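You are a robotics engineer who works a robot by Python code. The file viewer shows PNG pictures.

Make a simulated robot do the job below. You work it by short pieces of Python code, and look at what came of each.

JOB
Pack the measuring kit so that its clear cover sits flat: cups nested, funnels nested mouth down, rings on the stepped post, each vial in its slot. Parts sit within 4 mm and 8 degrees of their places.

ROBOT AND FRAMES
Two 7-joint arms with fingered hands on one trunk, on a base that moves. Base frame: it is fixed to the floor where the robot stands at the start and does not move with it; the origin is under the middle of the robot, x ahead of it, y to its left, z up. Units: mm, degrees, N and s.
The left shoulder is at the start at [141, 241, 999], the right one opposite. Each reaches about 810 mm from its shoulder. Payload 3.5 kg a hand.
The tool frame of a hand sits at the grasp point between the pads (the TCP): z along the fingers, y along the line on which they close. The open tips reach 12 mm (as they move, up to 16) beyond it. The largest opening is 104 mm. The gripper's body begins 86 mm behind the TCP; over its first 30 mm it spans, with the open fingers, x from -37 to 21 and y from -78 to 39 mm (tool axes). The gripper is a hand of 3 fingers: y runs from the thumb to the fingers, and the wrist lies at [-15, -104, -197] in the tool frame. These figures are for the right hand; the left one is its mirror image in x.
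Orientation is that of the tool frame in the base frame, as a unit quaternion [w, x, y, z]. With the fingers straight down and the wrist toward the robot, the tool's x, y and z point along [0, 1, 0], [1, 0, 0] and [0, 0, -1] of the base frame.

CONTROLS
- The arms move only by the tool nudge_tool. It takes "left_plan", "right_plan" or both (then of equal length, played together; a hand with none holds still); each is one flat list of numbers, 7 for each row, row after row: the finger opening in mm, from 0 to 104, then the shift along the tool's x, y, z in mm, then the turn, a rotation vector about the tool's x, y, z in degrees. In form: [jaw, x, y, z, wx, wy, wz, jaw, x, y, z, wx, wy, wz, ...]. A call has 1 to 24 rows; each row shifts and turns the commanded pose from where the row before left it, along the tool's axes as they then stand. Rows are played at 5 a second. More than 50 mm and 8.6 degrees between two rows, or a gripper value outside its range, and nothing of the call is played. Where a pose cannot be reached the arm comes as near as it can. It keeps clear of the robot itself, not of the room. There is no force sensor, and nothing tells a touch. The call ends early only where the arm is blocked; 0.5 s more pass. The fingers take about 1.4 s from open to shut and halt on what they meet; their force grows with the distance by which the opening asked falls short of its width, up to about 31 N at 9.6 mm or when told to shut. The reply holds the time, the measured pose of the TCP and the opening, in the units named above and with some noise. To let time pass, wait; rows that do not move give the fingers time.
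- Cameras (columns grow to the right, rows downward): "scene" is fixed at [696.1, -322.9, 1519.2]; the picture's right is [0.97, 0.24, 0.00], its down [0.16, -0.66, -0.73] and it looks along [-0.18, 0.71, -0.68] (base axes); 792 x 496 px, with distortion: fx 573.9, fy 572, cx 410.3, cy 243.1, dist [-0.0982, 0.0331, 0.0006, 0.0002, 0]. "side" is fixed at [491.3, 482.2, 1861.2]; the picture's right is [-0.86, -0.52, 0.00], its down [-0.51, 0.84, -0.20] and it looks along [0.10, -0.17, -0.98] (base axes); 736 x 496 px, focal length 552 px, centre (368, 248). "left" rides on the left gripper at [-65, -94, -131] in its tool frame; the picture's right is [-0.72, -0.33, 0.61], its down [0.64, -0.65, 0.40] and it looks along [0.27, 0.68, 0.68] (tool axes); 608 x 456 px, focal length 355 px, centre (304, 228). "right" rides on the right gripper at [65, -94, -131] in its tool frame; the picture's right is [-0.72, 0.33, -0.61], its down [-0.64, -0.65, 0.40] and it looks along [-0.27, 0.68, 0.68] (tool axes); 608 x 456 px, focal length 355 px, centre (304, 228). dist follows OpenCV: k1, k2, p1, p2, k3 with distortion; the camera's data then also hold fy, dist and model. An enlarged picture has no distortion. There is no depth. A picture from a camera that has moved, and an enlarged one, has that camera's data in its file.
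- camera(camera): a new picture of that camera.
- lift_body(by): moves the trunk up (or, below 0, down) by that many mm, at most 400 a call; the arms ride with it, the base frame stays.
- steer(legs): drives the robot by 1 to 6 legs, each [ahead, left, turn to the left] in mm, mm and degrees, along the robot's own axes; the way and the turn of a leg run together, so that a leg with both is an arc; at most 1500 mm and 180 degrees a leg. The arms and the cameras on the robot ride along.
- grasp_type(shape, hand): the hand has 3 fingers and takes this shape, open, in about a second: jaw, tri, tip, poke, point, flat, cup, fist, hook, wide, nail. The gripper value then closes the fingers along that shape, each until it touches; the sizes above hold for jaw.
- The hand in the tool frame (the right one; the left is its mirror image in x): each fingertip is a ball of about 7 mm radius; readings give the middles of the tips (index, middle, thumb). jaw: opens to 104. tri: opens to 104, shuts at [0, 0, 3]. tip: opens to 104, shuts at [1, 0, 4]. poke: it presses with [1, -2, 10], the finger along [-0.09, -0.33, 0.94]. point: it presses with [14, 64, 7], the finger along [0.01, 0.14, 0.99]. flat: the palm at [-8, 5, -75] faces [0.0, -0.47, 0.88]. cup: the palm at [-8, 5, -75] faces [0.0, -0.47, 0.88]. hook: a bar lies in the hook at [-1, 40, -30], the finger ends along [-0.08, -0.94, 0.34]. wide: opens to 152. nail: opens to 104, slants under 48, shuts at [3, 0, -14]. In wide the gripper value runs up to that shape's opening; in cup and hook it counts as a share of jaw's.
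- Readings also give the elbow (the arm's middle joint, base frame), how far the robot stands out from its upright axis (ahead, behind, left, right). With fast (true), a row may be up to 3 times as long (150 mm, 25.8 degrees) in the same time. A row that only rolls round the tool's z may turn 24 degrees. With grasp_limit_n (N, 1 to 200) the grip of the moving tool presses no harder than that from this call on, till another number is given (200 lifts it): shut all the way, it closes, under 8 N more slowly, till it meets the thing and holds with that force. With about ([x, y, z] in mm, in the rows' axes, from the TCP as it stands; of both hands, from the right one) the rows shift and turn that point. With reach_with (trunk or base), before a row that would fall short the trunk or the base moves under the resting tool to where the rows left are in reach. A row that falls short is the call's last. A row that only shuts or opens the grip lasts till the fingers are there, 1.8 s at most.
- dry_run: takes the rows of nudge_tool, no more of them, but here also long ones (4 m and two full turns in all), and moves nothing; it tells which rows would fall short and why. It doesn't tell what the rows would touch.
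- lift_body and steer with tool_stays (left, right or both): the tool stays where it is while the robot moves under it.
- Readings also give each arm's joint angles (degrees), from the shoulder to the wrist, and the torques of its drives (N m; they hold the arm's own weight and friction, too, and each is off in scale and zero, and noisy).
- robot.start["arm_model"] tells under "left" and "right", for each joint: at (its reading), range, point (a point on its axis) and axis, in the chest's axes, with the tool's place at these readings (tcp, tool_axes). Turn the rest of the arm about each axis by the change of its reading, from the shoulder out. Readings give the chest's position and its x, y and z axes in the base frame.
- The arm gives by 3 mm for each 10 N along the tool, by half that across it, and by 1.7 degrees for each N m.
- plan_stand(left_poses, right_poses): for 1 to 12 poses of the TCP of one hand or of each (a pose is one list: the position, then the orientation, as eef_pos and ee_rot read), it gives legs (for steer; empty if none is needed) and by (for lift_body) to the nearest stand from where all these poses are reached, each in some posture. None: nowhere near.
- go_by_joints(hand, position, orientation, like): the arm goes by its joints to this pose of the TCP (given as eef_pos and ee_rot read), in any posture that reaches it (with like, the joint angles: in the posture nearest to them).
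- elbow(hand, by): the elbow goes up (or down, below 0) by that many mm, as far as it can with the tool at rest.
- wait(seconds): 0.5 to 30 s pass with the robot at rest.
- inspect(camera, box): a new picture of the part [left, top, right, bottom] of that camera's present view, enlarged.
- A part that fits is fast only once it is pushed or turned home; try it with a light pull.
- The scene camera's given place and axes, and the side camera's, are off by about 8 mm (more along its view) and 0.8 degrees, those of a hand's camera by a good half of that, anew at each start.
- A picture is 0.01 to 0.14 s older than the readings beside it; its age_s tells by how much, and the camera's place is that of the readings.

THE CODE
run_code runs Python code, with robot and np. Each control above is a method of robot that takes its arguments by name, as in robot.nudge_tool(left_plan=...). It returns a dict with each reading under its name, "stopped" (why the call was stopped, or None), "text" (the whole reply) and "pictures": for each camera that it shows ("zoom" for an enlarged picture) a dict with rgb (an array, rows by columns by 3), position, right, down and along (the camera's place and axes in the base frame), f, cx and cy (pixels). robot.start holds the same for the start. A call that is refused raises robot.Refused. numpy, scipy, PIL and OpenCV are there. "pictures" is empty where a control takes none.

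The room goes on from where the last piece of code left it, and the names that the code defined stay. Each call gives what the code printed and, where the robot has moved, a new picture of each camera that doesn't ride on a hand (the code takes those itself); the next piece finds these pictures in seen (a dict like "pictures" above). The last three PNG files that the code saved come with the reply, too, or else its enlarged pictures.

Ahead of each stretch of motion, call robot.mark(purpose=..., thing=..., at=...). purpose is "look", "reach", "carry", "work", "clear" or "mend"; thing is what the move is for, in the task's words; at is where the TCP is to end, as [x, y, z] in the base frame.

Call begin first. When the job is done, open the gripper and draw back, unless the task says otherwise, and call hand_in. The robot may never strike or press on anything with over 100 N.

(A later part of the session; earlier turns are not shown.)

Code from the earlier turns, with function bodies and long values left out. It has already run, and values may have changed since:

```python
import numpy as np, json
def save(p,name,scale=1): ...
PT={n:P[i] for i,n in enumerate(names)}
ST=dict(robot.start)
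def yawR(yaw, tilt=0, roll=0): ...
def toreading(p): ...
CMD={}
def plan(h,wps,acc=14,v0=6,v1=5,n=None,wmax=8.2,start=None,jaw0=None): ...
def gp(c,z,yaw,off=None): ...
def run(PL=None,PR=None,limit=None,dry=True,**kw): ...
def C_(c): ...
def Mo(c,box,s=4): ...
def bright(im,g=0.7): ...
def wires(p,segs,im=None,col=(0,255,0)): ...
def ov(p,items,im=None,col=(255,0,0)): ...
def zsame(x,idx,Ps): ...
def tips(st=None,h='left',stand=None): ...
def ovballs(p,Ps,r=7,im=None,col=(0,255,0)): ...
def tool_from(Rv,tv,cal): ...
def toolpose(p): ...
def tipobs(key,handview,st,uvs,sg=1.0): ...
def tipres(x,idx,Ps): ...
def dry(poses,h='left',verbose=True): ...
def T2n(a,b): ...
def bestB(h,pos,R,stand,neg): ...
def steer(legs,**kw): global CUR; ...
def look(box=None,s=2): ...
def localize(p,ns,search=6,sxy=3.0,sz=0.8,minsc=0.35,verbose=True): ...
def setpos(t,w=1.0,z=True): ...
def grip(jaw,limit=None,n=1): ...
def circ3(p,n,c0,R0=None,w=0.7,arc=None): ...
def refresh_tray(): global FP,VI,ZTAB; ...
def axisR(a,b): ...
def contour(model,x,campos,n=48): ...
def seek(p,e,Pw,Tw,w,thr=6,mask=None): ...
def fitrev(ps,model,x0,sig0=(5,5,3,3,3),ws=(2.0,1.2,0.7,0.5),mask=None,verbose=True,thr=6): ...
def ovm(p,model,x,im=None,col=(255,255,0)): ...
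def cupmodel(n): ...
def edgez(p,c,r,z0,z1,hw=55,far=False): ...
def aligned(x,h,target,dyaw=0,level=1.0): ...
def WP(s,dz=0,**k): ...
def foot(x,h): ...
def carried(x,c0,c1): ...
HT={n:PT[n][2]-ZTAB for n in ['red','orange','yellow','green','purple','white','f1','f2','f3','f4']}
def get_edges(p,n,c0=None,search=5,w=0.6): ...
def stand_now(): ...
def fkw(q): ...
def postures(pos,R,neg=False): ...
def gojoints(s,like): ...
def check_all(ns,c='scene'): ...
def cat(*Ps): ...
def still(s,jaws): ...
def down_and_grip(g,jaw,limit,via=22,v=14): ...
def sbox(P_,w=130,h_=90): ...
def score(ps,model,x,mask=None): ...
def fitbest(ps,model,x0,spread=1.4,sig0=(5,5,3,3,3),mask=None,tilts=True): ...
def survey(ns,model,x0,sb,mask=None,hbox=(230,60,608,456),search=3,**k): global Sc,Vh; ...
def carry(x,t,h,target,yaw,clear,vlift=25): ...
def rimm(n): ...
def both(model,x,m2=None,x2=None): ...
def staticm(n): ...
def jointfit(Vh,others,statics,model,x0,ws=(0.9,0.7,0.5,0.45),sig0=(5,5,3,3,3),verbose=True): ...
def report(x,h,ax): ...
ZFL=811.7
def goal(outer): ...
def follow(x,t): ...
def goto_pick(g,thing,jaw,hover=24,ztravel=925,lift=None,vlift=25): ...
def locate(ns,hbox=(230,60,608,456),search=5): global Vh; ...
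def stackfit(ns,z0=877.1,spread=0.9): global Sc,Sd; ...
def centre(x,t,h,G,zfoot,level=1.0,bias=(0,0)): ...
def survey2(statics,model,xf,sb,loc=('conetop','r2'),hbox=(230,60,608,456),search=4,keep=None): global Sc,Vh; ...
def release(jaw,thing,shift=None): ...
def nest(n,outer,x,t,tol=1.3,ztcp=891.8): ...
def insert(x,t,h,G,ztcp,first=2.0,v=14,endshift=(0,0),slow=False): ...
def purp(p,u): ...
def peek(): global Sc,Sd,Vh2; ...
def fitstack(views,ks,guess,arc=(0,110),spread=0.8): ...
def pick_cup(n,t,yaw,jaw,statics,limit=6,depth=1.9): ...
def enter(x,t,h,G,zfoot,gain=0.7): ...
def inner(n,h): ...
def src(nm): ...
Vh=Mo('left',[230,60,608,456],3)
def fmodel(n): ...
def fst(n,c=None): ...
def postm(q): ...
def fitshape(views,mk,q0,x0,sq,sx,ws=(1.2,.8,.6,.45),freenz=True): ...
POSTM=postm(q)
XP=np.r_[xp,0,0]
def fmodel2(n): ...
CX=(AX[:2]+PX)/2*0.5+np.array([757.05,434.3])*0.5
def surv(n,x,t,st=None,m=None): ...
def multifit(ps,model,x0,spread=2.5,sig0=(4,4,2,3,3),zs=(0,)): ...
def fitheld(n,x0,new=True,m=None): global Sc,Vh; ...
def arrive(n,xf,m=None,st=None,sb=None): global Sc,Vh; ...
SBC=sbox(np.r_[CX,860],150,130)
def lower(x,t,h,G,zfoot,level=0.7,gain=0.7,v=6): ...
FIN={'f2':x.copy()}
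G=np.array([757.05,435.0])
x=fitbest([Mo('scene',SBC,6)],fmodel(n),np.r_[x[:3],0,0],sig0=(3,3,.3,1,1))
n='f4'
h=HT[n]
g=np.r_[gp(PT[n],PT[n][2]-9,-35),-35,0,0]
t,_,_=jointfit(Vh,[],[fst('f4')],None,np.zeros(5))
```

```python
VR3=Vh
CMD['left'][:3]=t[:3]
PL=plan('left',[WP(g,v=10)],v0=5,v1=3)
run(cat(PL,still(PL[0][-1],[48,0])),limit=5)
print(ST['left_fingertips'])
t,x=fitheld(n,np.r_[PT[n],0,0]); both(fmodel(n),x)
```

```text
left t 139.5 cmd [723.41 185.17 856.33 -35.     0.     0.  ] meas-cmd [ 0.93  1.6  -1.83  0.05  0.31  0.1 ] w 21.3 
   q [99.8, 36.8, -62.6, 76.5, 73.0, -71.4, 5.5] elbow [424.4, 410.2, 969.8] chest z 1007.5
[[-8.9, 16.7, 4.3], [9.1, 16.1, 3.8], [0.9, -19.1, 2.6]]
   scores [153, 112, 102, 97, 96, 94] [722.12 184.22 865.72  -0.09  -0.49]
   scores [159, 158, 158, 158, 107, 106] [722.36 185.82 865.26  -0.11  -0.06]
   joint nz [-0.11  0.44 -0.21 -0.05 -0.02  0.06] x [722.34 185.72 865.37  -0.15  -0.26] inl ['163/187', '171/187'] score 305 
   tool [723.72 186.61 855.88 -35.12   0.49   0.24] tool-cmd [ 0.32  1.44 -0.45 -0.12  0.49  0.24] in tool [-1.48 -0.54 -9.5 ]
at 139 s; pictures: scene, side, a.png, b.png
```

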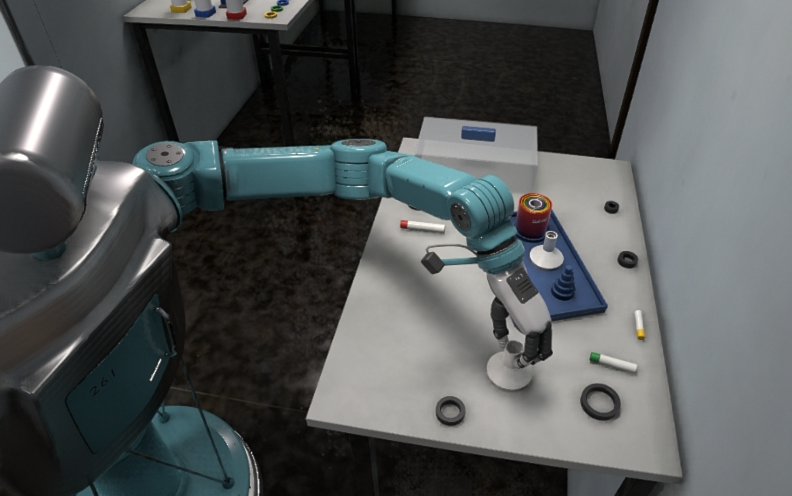

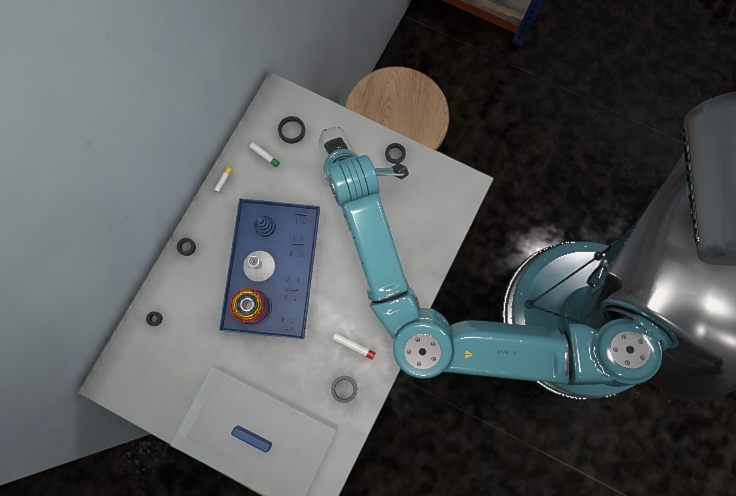

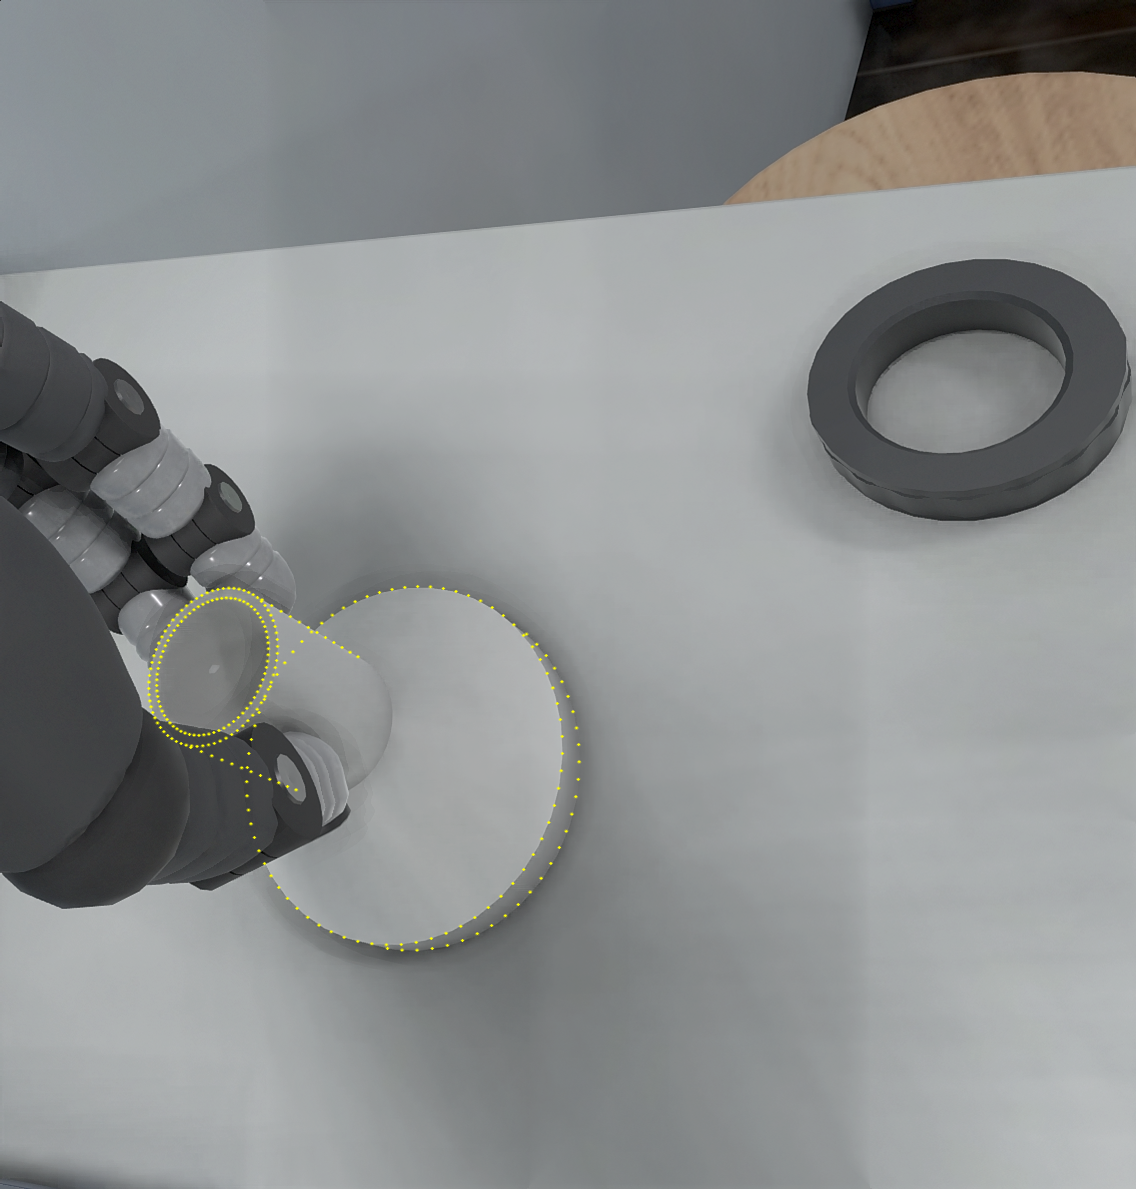

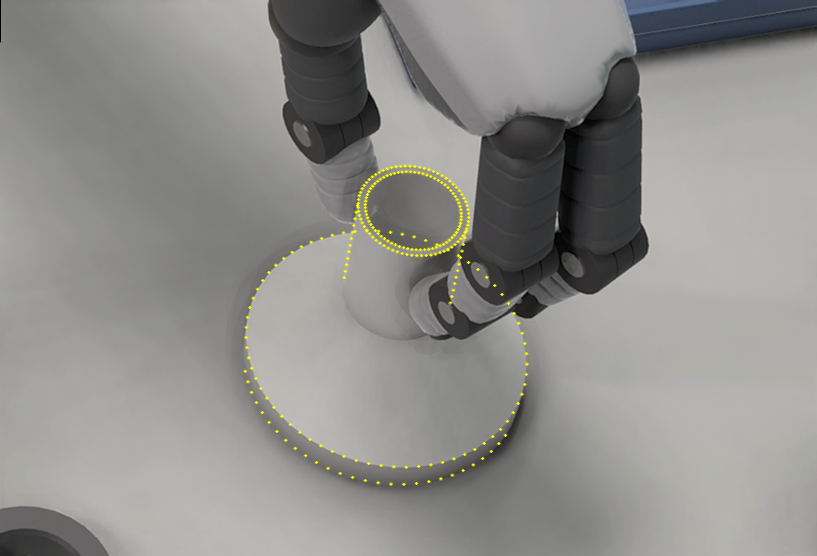

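```python
G=np.array([757.0,434.5])
robot.mark(purpose='carry',thing='largest funnel',at=list(toreading([G[0],G[1],ZFL+h-10])))
Rt=yawR(*t[3:]); xe=x.copy(); xe[3:]+=(Rt@np.array([-1.2,1.2,0]))[:2]; xe[:3]+=Rt@np.array([0.4,0.5,0])
xf=carry(xe,t,h,np.r_[G,849.0]+np.array([0.8,-1.0,0]),15,892)
print(ST['left_fingertips'])
t,x=arrive(n,xf); report(x,h,G); both(fmodel(n),x,POSTM,XP)
```

```text
left t 142.7 cmd [757.89 434.43 902.98  15.01   1.23  -1.5 ] meas-cmd [-0.9   0.37 -3.28 -0.01  0.28 -0.09] w 18.1 
   q [106.2, 50.6, -62.8, 64.7, 58.8, -76.7, 30.4] elbow [386.1, 470.6, 999.7] chest z 1007.7
[[-9.0, 16.7, 4.0], [7.9, 14.2, 4.1], [-0.9, -19.2, 3.5]]
   scores [298, 297, 240, 227, 201, 185] [757.14 431.67 910.6   -0.11   0.65]
   joint nz [-2.4  -0.59 -0.08 -0.11  0.01 -0.  ] x [757.11 431.63 910.59  -0.14   0.64] inl ['38/38', '199/205', '162/187', '161/187'] score 529 
   tool [756.84 433.27 901.4   14.93   1.67  -1.66] tool-cmd [-1.05 -1.15 -1.58 -0.08  0.44 -0.16] in tool [-1.93  0.11 -9.14]
foot z 847.09 foot off [ 0.27 -3.57] top off [ 0.11 -2.87] lean [-0.14  0.64]
at 143 s; pictures: scene, side, a.png, b.png
```

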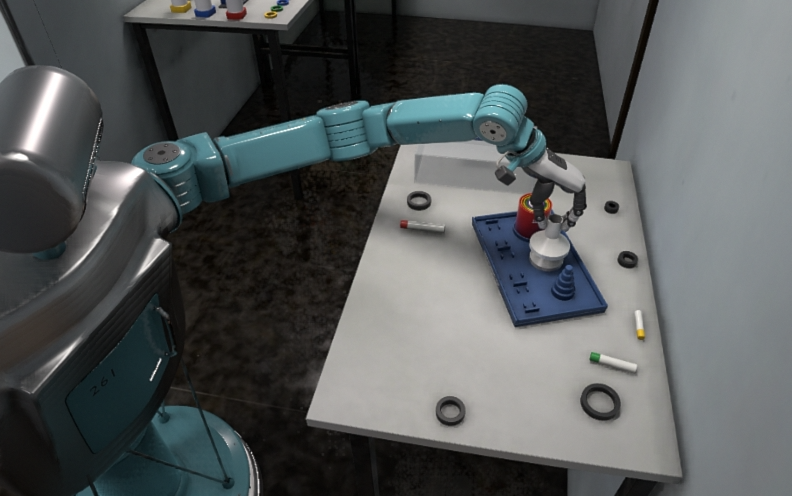

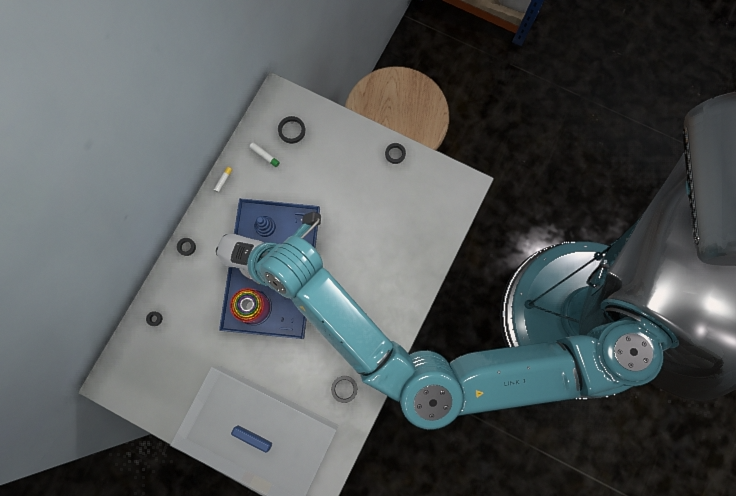

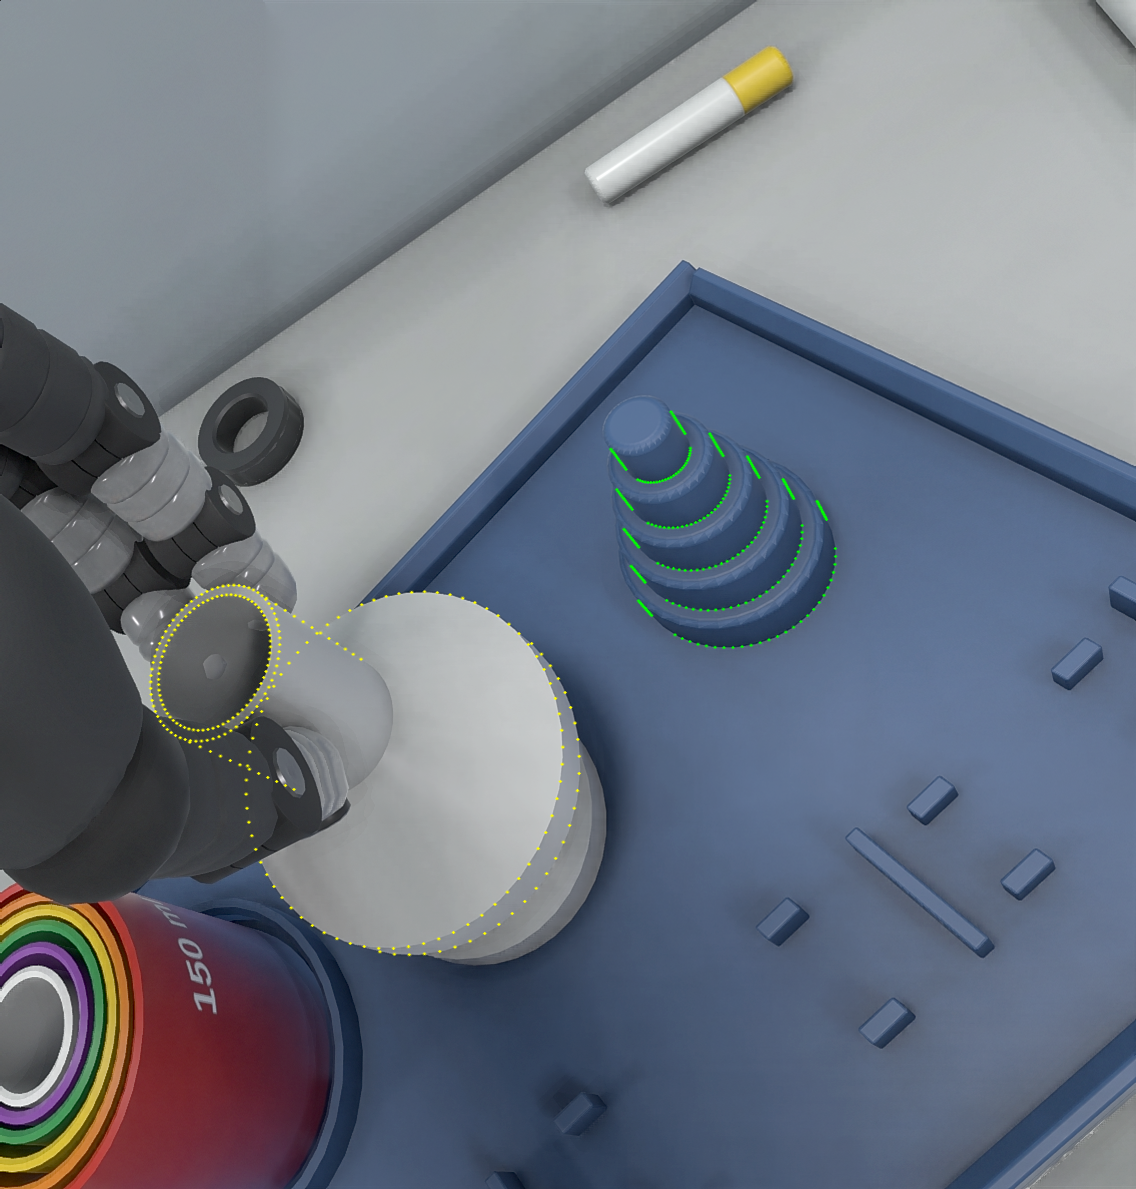

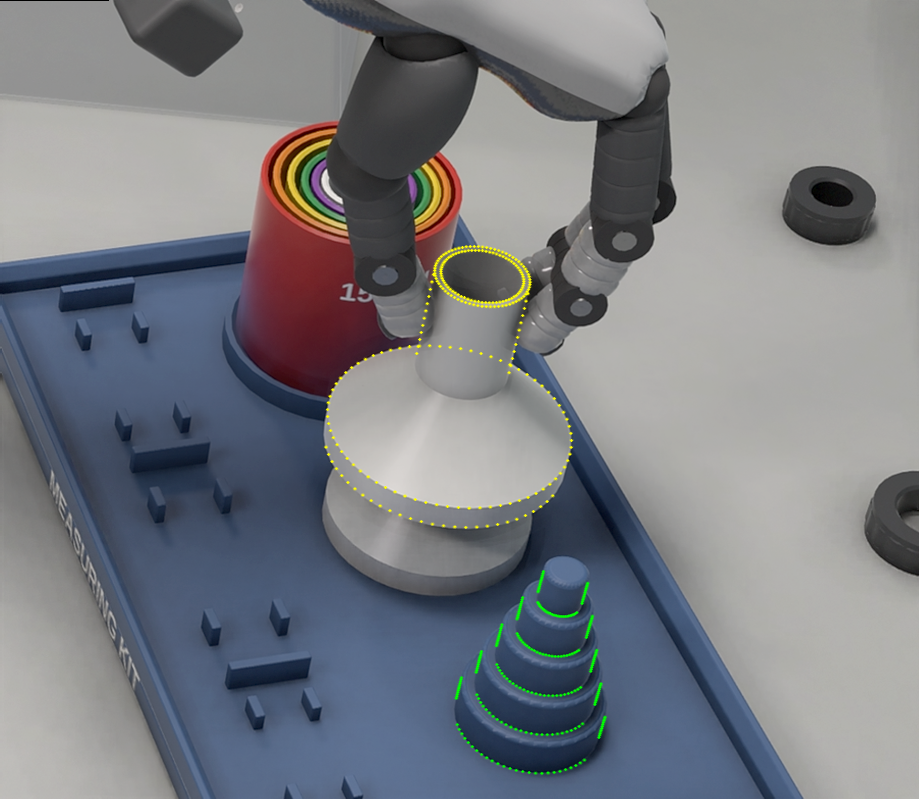

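```python
centre(x,t,h,G,843,level=1.0,bias=(-0.3,0))
t,x=arrive(n,follow(x,t)); report(x,h,G); both(fmodel(n),x)
```

```text
left t 143.5 cmd [756.4  436.25 897.33  15.     1.26  -0.85] meas-cmd [ 2.09  0.75 -0.13  0.    0.15 -0.23] w 18.1 
   q [105.9, 50.8, -62.9, 64.7, 58.5, -76.5, 30.1] elbow [387.5, 469.5, 1000.3] chest z 1007.7
   scores [299, 299, 299, 228, 219, 212] [756.98 434.3  907.31   0.02   0.2 ]
   joint nz [-0.77 -1.13  0.46 -0.05 -0.01  0.02] x [756.95 434.27 907.3   -0.01   0.18] inl ['38/38', '201/205', '156/187', '162/187'] score 530 
   tool [756.63 435.97 898.17  14.9    1.67  -1.18] tool-cmd [ 0.23 -0.27  0.84 -0.1   0.42 -0.33] in tool [-1.92  0.14 -9.1 ]
foot z 843.81 foot off [-0.04 -0.43] top off [-0.05 -0.23] lean [-0.01  0.18]
at 144 s; pictures: scene, side, a.png, b.png
```

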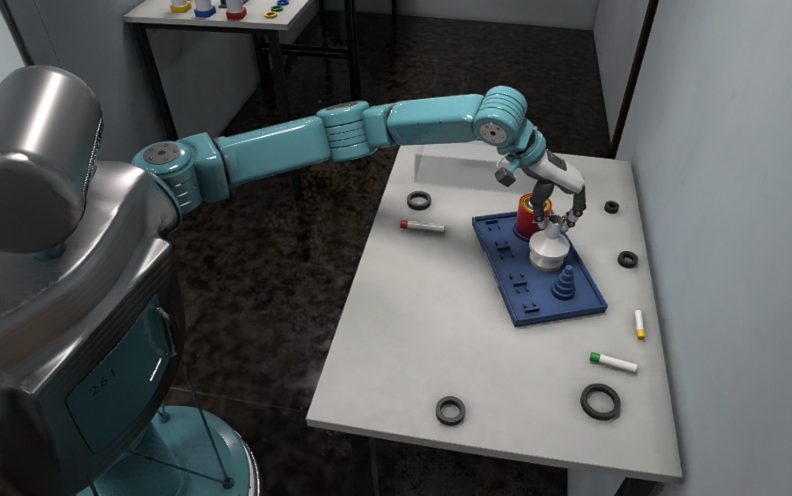

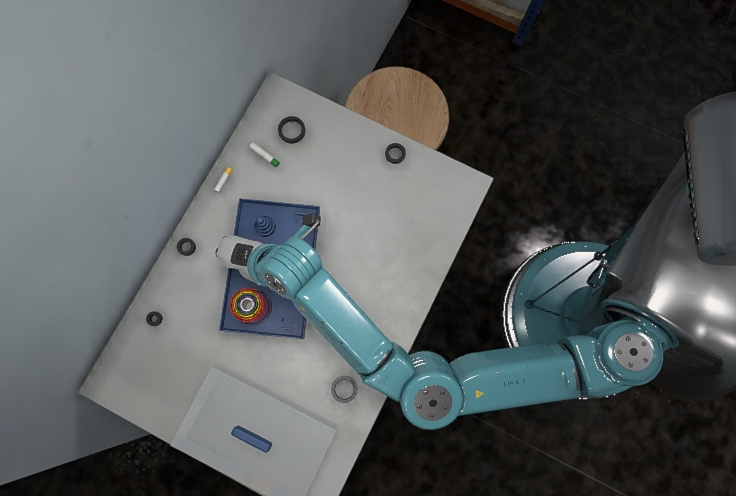

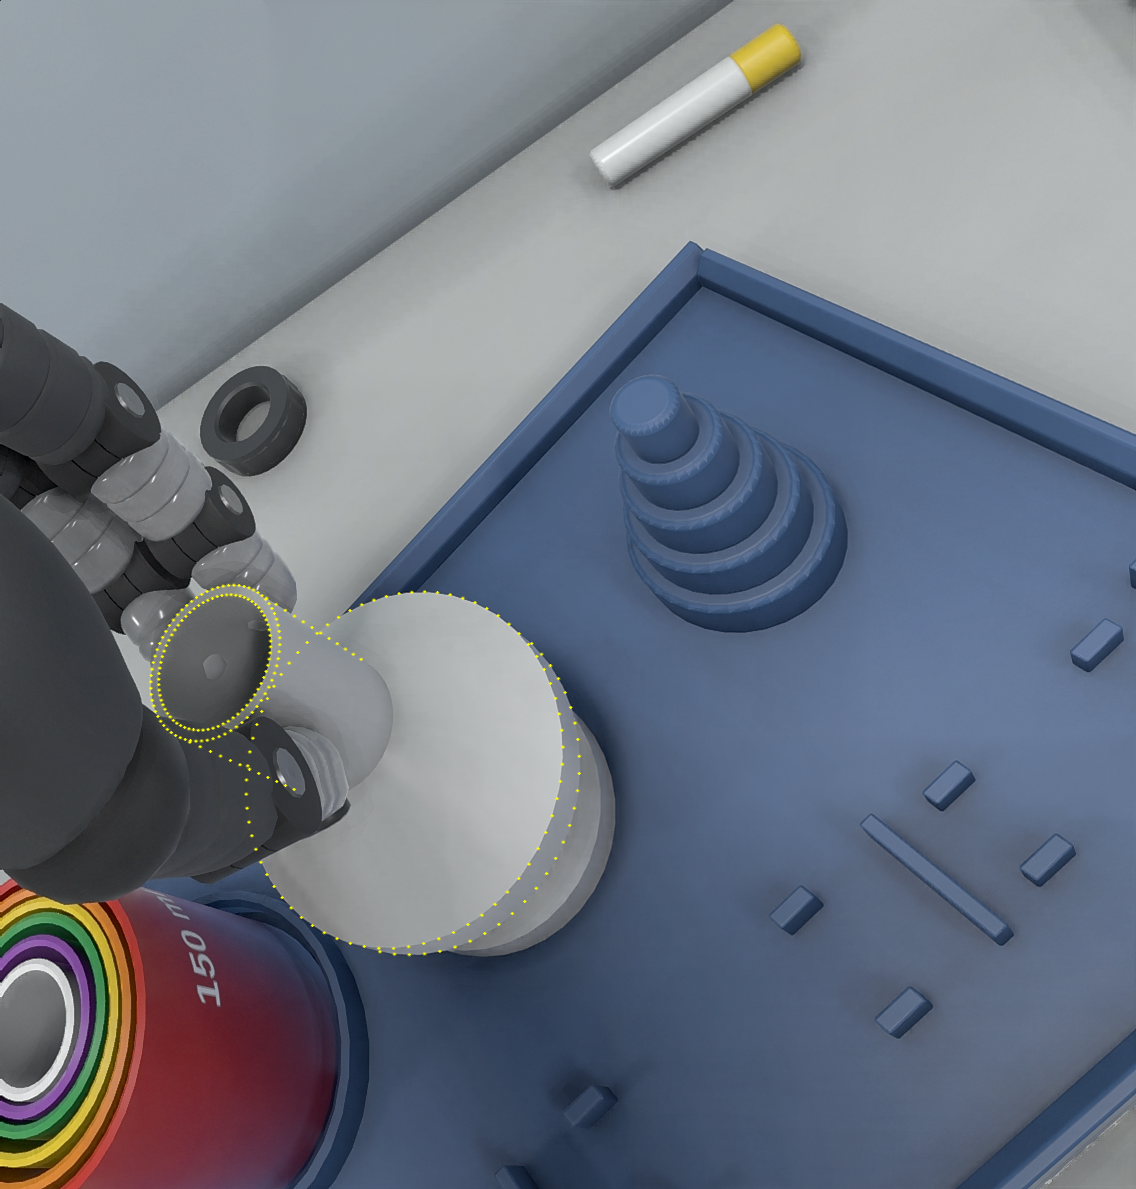

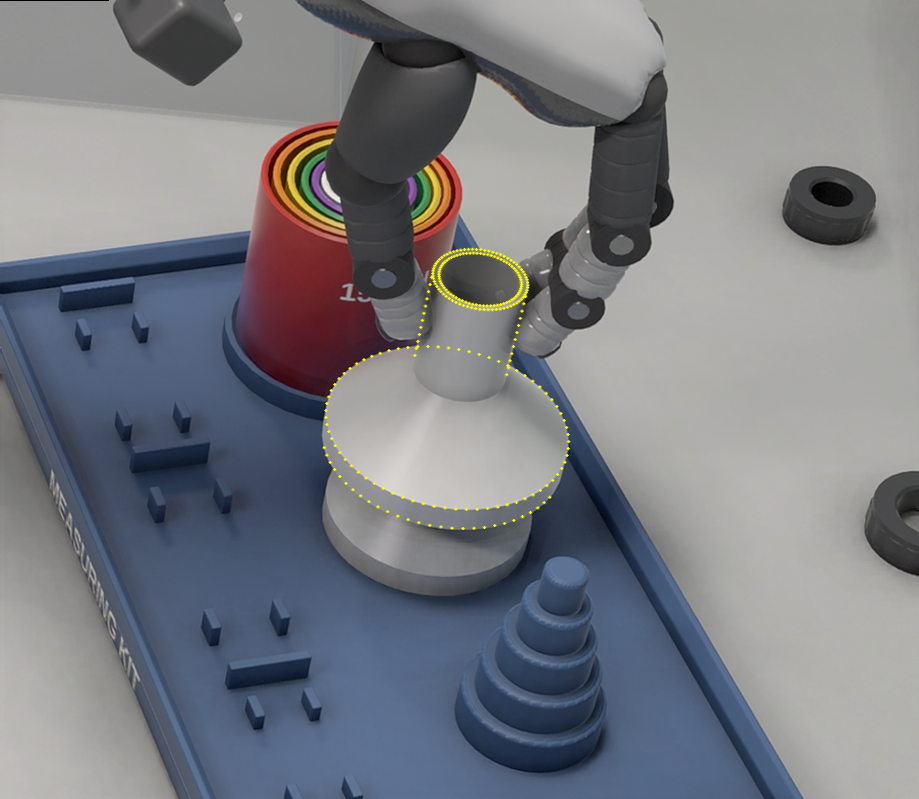

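```python
lower(x,t,h,G,812.2,level=0.5)
t,x=arrive(n,follow(x,t)); report(x,h,G); both(fmodel(n),x)
```

```text
left t 145.2 cmd [756.66 436.19 866.56  15.     1.28  -0.76] meas-cmd [ 1.93  1.7  -1.46 -0.07  0.36  0.14] w 18.1 
   q [101.9, 51.7, -63.1, 66.4, 57.4, -73.3, 31.7] elbow [379.7, 473.4, 985.6] chest z 1007.7
   scores [309, 308, 307, 223, 220, 219] [757.53 435.49 876.16   0.18  -0.34]
   joint nz [-1.29  0.17  0.89 -0.06 -0.05 -0.  ] x [757.53 435.49 876.13   0.17  -0.33] inl ['37/38', '196/205', '163/187', '169/187'] score 533 
   tool [757.16 437.28 867.02  14.88   1.65  -0.66] tool-cmd [ 0.5   1.08  0.45 -0.12  0.37  0.1 ] in tool [-1.92  0.16 -9.09]
foot z 812.63 foot off [0.34 1.36] top off [0.53 0.99] lean [ 0.17 -0.33]
at 145 s; pictures: scene, side, a.png, b.png
```

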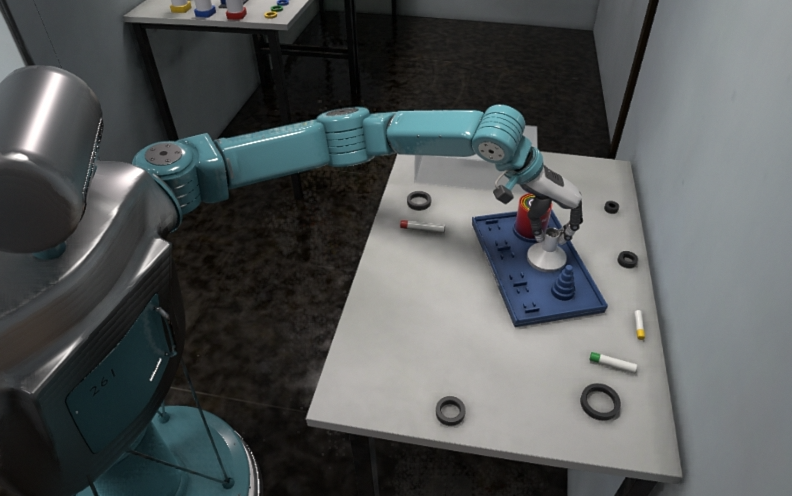

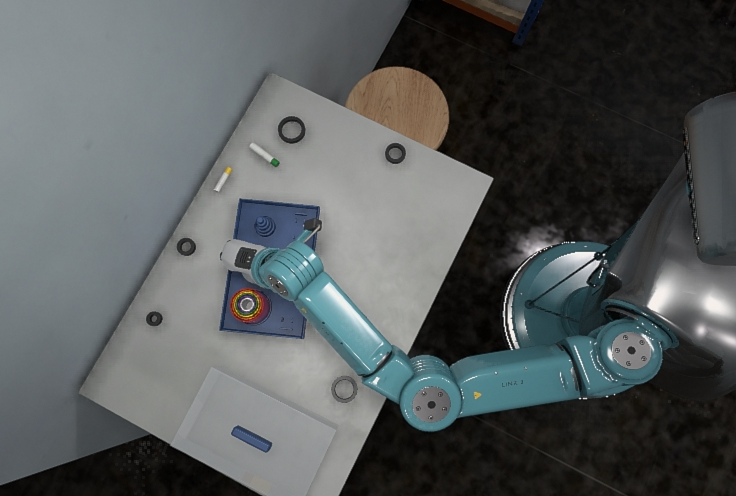

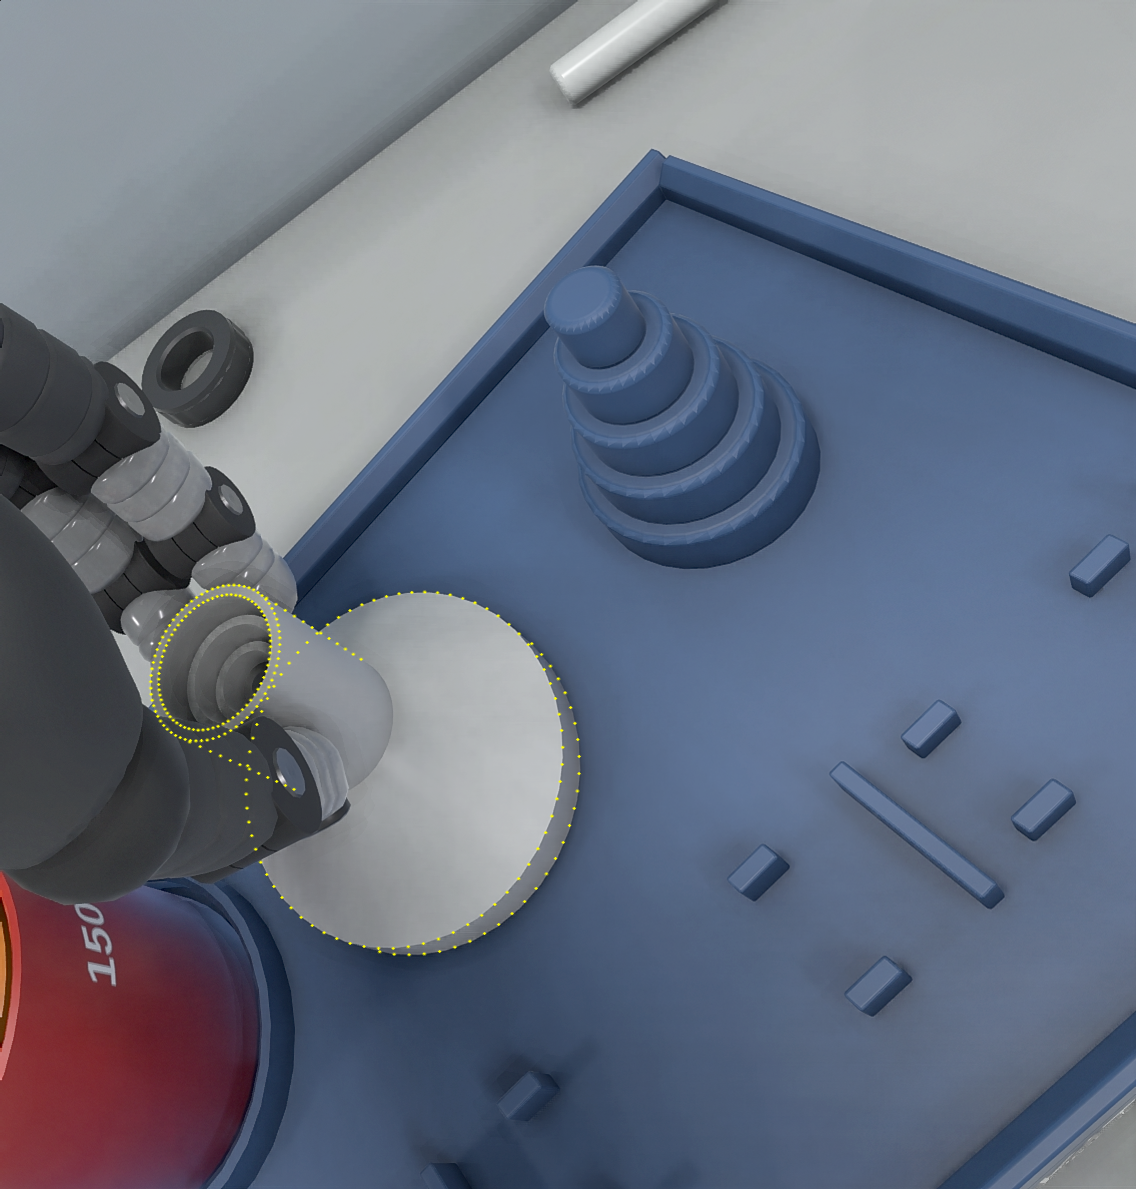

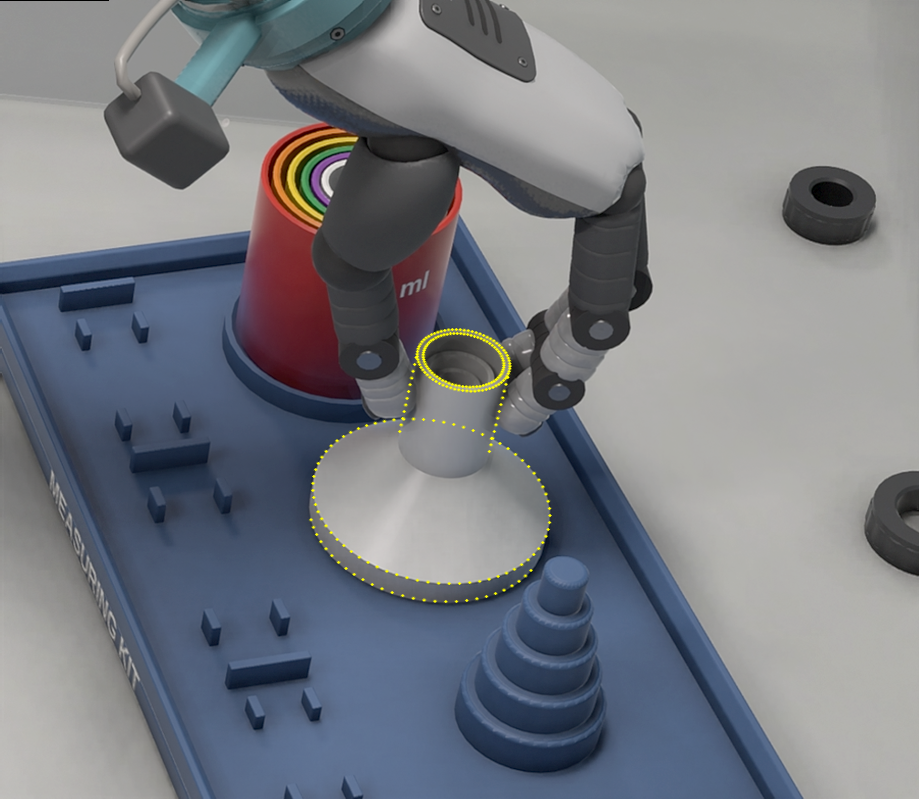

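```python
release(52,'largest funnel',shift=np.array([-0.2,-0.8,-0.8]))
t[:3]+=[-0.2,-0.8,-0.8]
t,x=arrive(n,lambda t_:np.r_[x[:3]-[0,.6,1],0,0]); report(x,h,CX); FIN['f4']=x.copy()
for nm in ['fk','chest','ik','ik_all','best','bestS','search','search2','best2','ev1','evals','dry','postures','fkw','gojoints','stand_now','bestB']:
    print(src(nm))
print(ST['text'])
```

```text
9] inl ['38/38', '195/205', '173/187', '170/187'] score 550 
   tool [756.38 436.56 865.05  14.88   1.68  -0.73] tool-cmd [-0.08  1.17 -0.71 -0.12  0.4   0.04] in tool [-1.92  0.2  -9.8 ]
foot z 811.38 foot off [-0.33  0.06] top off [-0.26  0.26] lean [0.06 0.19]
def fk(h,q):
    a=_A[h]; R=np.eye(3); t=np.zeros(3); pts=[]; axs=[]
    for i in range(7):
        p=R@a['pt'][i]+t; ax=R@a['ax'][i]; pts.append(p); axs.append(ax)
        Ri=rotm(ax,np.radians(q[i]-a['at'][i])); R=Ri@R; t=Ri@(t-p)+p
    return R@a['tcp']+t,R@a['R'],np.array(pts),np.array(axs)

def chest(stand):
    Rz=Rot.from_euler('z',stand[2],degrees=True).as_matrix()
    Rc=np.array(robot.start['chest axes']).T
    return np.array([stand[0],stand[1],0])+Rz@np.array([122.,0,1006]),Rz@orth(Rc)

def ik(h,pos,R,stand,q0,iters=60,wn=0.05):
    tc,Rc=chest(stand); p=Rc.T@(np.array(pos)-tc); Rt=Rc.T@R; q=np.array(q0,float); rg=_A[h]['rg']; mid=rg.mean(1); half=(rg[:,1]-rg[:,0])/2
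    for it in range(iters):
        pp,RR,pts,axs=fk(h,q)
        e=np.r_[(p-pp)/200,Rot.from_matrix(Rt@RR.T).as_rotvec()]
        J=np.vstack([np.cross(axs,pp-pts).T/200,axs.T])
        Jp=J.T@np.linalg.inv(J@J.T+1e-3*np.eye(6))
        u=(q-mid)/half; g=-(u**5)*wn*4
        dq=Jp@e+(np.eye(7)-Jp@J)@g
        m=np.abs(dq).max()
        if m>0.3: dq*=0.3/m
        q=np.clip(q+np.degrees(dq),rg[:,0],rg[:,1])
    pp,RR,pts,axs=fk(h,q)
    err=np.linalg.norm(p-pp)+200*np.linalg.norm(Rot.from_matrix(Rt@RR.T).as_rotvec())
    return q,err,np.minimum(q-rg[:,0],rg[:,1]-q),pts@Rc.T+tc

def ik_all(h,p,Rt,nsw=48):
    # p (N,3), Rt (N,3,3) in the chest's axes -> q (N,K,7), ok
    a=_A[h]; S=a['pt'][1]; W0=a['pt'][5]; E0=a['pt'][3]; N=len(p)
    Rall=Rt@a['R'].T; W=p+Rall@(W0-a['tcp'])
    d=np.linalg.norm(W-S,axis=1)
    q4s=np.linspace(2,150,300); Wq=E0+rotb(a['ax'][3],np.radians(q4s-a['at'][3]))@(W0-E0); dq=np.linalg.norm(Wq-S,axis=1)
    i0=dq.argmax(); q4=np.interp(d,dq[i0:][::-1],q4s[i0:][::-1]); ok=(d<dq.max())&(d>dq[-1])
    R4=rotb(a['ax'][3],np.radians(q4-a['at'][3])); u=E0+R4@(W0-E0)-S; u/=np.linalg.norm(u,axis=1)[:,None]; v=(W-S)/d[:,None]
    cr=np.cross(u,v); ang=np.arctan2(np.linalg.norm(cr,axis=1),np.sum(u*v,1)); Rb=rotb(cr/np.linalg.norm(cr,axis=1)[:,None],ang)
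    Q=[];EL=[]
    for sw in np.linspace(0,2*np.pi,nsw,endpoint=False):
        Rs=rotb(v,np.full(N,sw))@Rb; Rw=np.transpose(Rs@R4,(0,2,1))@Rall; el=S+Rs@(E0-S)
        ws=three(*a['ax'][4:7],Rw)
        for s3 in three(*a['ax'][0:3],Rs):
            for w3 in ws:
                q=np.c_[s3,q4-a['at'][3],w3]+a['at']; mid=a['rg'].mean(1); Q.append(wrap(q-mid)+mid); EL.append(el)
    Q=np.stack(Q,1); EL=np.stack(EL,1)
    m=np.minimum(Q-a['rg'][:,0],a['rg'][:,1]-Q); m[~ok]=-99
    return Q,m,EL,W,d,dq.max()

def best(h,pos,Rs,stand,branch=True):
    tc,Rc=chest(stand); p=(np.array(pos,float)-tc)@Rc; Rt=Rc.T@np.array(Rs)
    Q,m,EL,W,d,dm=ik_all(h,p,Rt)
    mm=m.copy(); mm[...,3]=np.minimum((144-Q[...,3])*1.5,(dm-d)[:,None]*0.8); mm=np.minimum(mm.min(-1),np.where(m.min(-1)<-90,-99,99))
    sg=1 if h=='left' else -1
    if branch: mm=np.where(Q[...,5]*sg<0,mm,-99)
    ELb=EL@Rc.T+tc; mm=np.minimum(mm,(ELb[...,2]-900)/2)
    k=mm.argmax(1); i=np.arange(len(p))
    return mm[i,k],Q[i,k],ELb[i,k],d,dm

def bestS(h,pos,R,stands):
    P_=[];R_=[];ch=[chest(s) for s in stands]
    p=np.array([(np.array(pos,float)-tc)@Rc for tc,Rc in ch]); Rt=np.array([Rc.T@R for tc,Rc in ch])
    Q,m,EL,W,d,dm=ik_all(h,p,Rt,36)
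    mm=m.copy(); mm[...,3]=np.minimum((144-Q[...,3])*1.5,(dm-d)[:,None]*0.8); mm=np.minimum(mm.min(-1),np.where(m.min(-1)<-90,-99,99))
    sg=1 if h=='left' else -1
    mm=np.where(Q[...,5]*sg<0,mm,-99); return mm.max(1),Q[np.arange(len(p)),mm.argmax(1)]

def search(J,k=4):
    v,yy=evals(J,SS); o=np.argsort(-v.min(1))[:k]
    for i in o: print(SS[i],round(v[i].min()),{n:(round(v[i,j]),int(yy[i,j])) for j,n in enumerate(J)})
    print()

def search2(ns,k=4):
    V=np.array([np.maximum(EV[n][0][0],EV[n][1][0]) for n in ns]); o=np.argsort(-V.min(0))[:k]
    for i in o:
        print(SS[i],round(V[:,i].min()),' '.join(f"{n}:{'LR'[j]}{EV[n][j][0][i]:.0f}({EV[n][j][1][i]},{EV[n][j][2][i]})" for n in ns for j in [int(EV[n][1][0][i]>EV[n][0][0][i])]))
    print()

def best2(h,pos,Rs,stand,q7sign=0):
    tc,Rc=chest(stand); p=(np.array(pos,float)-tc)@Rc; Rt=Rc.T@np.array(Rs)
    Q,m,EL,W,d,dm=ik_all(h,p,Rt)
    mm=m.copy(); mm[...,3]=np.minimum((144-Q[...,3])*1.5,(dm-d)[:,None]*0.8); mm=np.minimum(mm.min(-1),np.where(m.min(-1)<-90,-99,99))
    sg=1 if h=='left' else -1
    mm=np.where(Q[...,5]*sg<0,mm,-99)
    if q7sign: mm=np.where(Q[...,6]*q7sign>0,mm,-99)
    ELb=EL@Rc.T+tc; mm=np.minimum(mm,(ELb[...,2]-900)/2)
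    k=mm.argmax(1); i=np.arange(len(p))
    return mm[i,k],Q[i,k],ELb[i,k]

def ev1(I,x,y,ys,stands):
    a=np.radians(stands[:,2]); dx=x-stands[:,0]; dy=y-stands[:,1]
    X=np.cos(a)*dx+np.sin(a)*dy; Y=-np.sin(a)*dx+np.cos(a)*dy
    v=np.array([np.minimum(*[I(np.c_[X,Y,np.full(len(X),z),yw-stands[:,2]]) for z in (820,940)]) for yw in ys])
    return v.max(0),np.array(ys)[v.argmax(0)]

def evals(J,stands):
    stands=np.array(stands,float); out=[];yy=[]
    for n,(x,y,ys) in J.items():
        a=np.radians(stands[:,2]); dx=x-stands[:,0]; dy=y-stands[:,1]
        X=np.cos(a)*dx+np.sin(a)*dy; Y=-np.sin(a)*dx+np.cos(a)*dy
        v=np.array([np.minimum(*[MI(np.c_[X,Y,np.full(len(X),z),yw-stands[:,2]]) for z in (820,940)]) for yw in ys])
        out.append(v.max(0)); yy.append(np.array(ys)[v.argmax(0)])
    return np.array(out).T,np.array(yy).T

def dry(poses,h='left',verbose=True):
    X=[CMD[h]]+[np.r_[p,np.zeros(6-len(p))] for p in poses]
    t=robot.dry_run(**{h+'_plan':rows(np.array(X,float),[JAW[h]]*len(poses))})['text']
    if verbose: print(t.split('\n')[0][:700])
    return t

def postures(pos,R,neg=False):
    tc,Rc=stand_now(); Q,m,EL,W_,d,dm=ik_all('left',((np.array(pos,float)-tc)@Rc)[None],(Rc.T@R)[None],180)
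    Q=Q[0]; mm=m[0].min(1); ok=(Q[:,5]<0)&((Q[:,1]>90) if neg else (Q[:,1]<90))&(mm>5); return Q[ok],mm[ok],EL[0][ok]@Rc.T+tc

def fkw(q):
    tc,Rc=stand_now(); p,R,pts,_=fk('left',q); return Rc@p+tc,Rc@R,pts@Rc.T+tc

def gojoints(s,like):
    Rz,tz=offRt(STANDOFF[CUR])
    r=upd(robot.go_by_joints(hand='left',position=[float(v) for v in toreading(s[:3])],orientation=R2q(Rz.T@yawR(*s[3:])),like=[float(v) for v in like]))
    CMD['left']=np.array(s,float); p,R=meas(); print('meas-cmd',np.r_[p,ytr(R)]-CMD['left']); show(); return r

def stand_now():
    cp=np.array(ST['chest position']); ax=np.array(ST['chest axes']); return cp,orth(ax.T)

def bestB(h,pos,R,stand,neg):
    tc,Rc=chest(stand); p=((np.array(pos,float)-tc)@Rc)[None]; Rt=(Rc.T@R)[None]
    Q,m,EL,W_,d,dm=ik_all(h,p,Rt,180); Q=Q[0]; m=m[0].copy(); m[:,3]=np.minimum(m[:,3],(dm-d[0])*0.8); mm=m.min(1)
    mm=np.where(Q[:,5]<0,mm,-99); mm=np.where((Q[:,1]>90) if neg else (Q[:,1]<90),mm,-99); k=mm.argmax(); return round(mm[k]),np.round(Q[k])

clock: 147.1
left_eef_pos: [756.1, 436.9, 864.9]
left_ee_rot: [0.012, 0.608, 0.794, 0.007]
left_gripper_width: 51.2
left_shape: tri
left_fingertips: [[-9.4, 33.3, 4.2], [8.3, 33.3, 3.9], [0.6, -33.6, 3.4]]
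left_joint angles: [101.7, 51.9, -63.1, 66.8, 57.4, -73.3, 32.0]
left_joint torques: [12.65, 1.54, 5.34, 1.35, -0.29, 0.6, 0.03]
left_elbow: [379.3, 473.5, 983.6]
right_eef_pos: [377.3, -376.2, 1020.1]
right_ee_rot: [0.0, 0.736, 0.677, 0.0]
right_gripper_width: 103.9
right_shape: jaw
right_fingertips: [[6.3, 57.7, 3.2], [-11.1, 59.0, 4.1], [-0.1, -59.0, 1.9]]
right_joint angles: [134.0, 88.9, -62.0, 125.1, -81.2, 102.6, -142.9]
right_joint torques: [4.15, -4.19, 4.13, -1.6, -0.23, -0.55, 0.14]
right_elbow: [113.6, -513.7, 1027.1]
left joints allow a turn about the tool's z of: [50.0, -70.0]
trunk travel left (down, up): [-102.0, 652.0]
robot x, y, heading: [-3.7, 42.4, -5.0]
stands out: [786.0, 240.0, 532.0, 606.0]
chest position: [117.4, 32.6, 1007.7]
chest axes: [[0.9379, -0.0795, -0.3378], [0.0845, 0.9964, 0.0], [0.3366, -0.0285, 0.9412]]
at 147 s; pictures: scene, side, 1150_zoom.png, 1151_zoom.png, 1152_zoom.png
```

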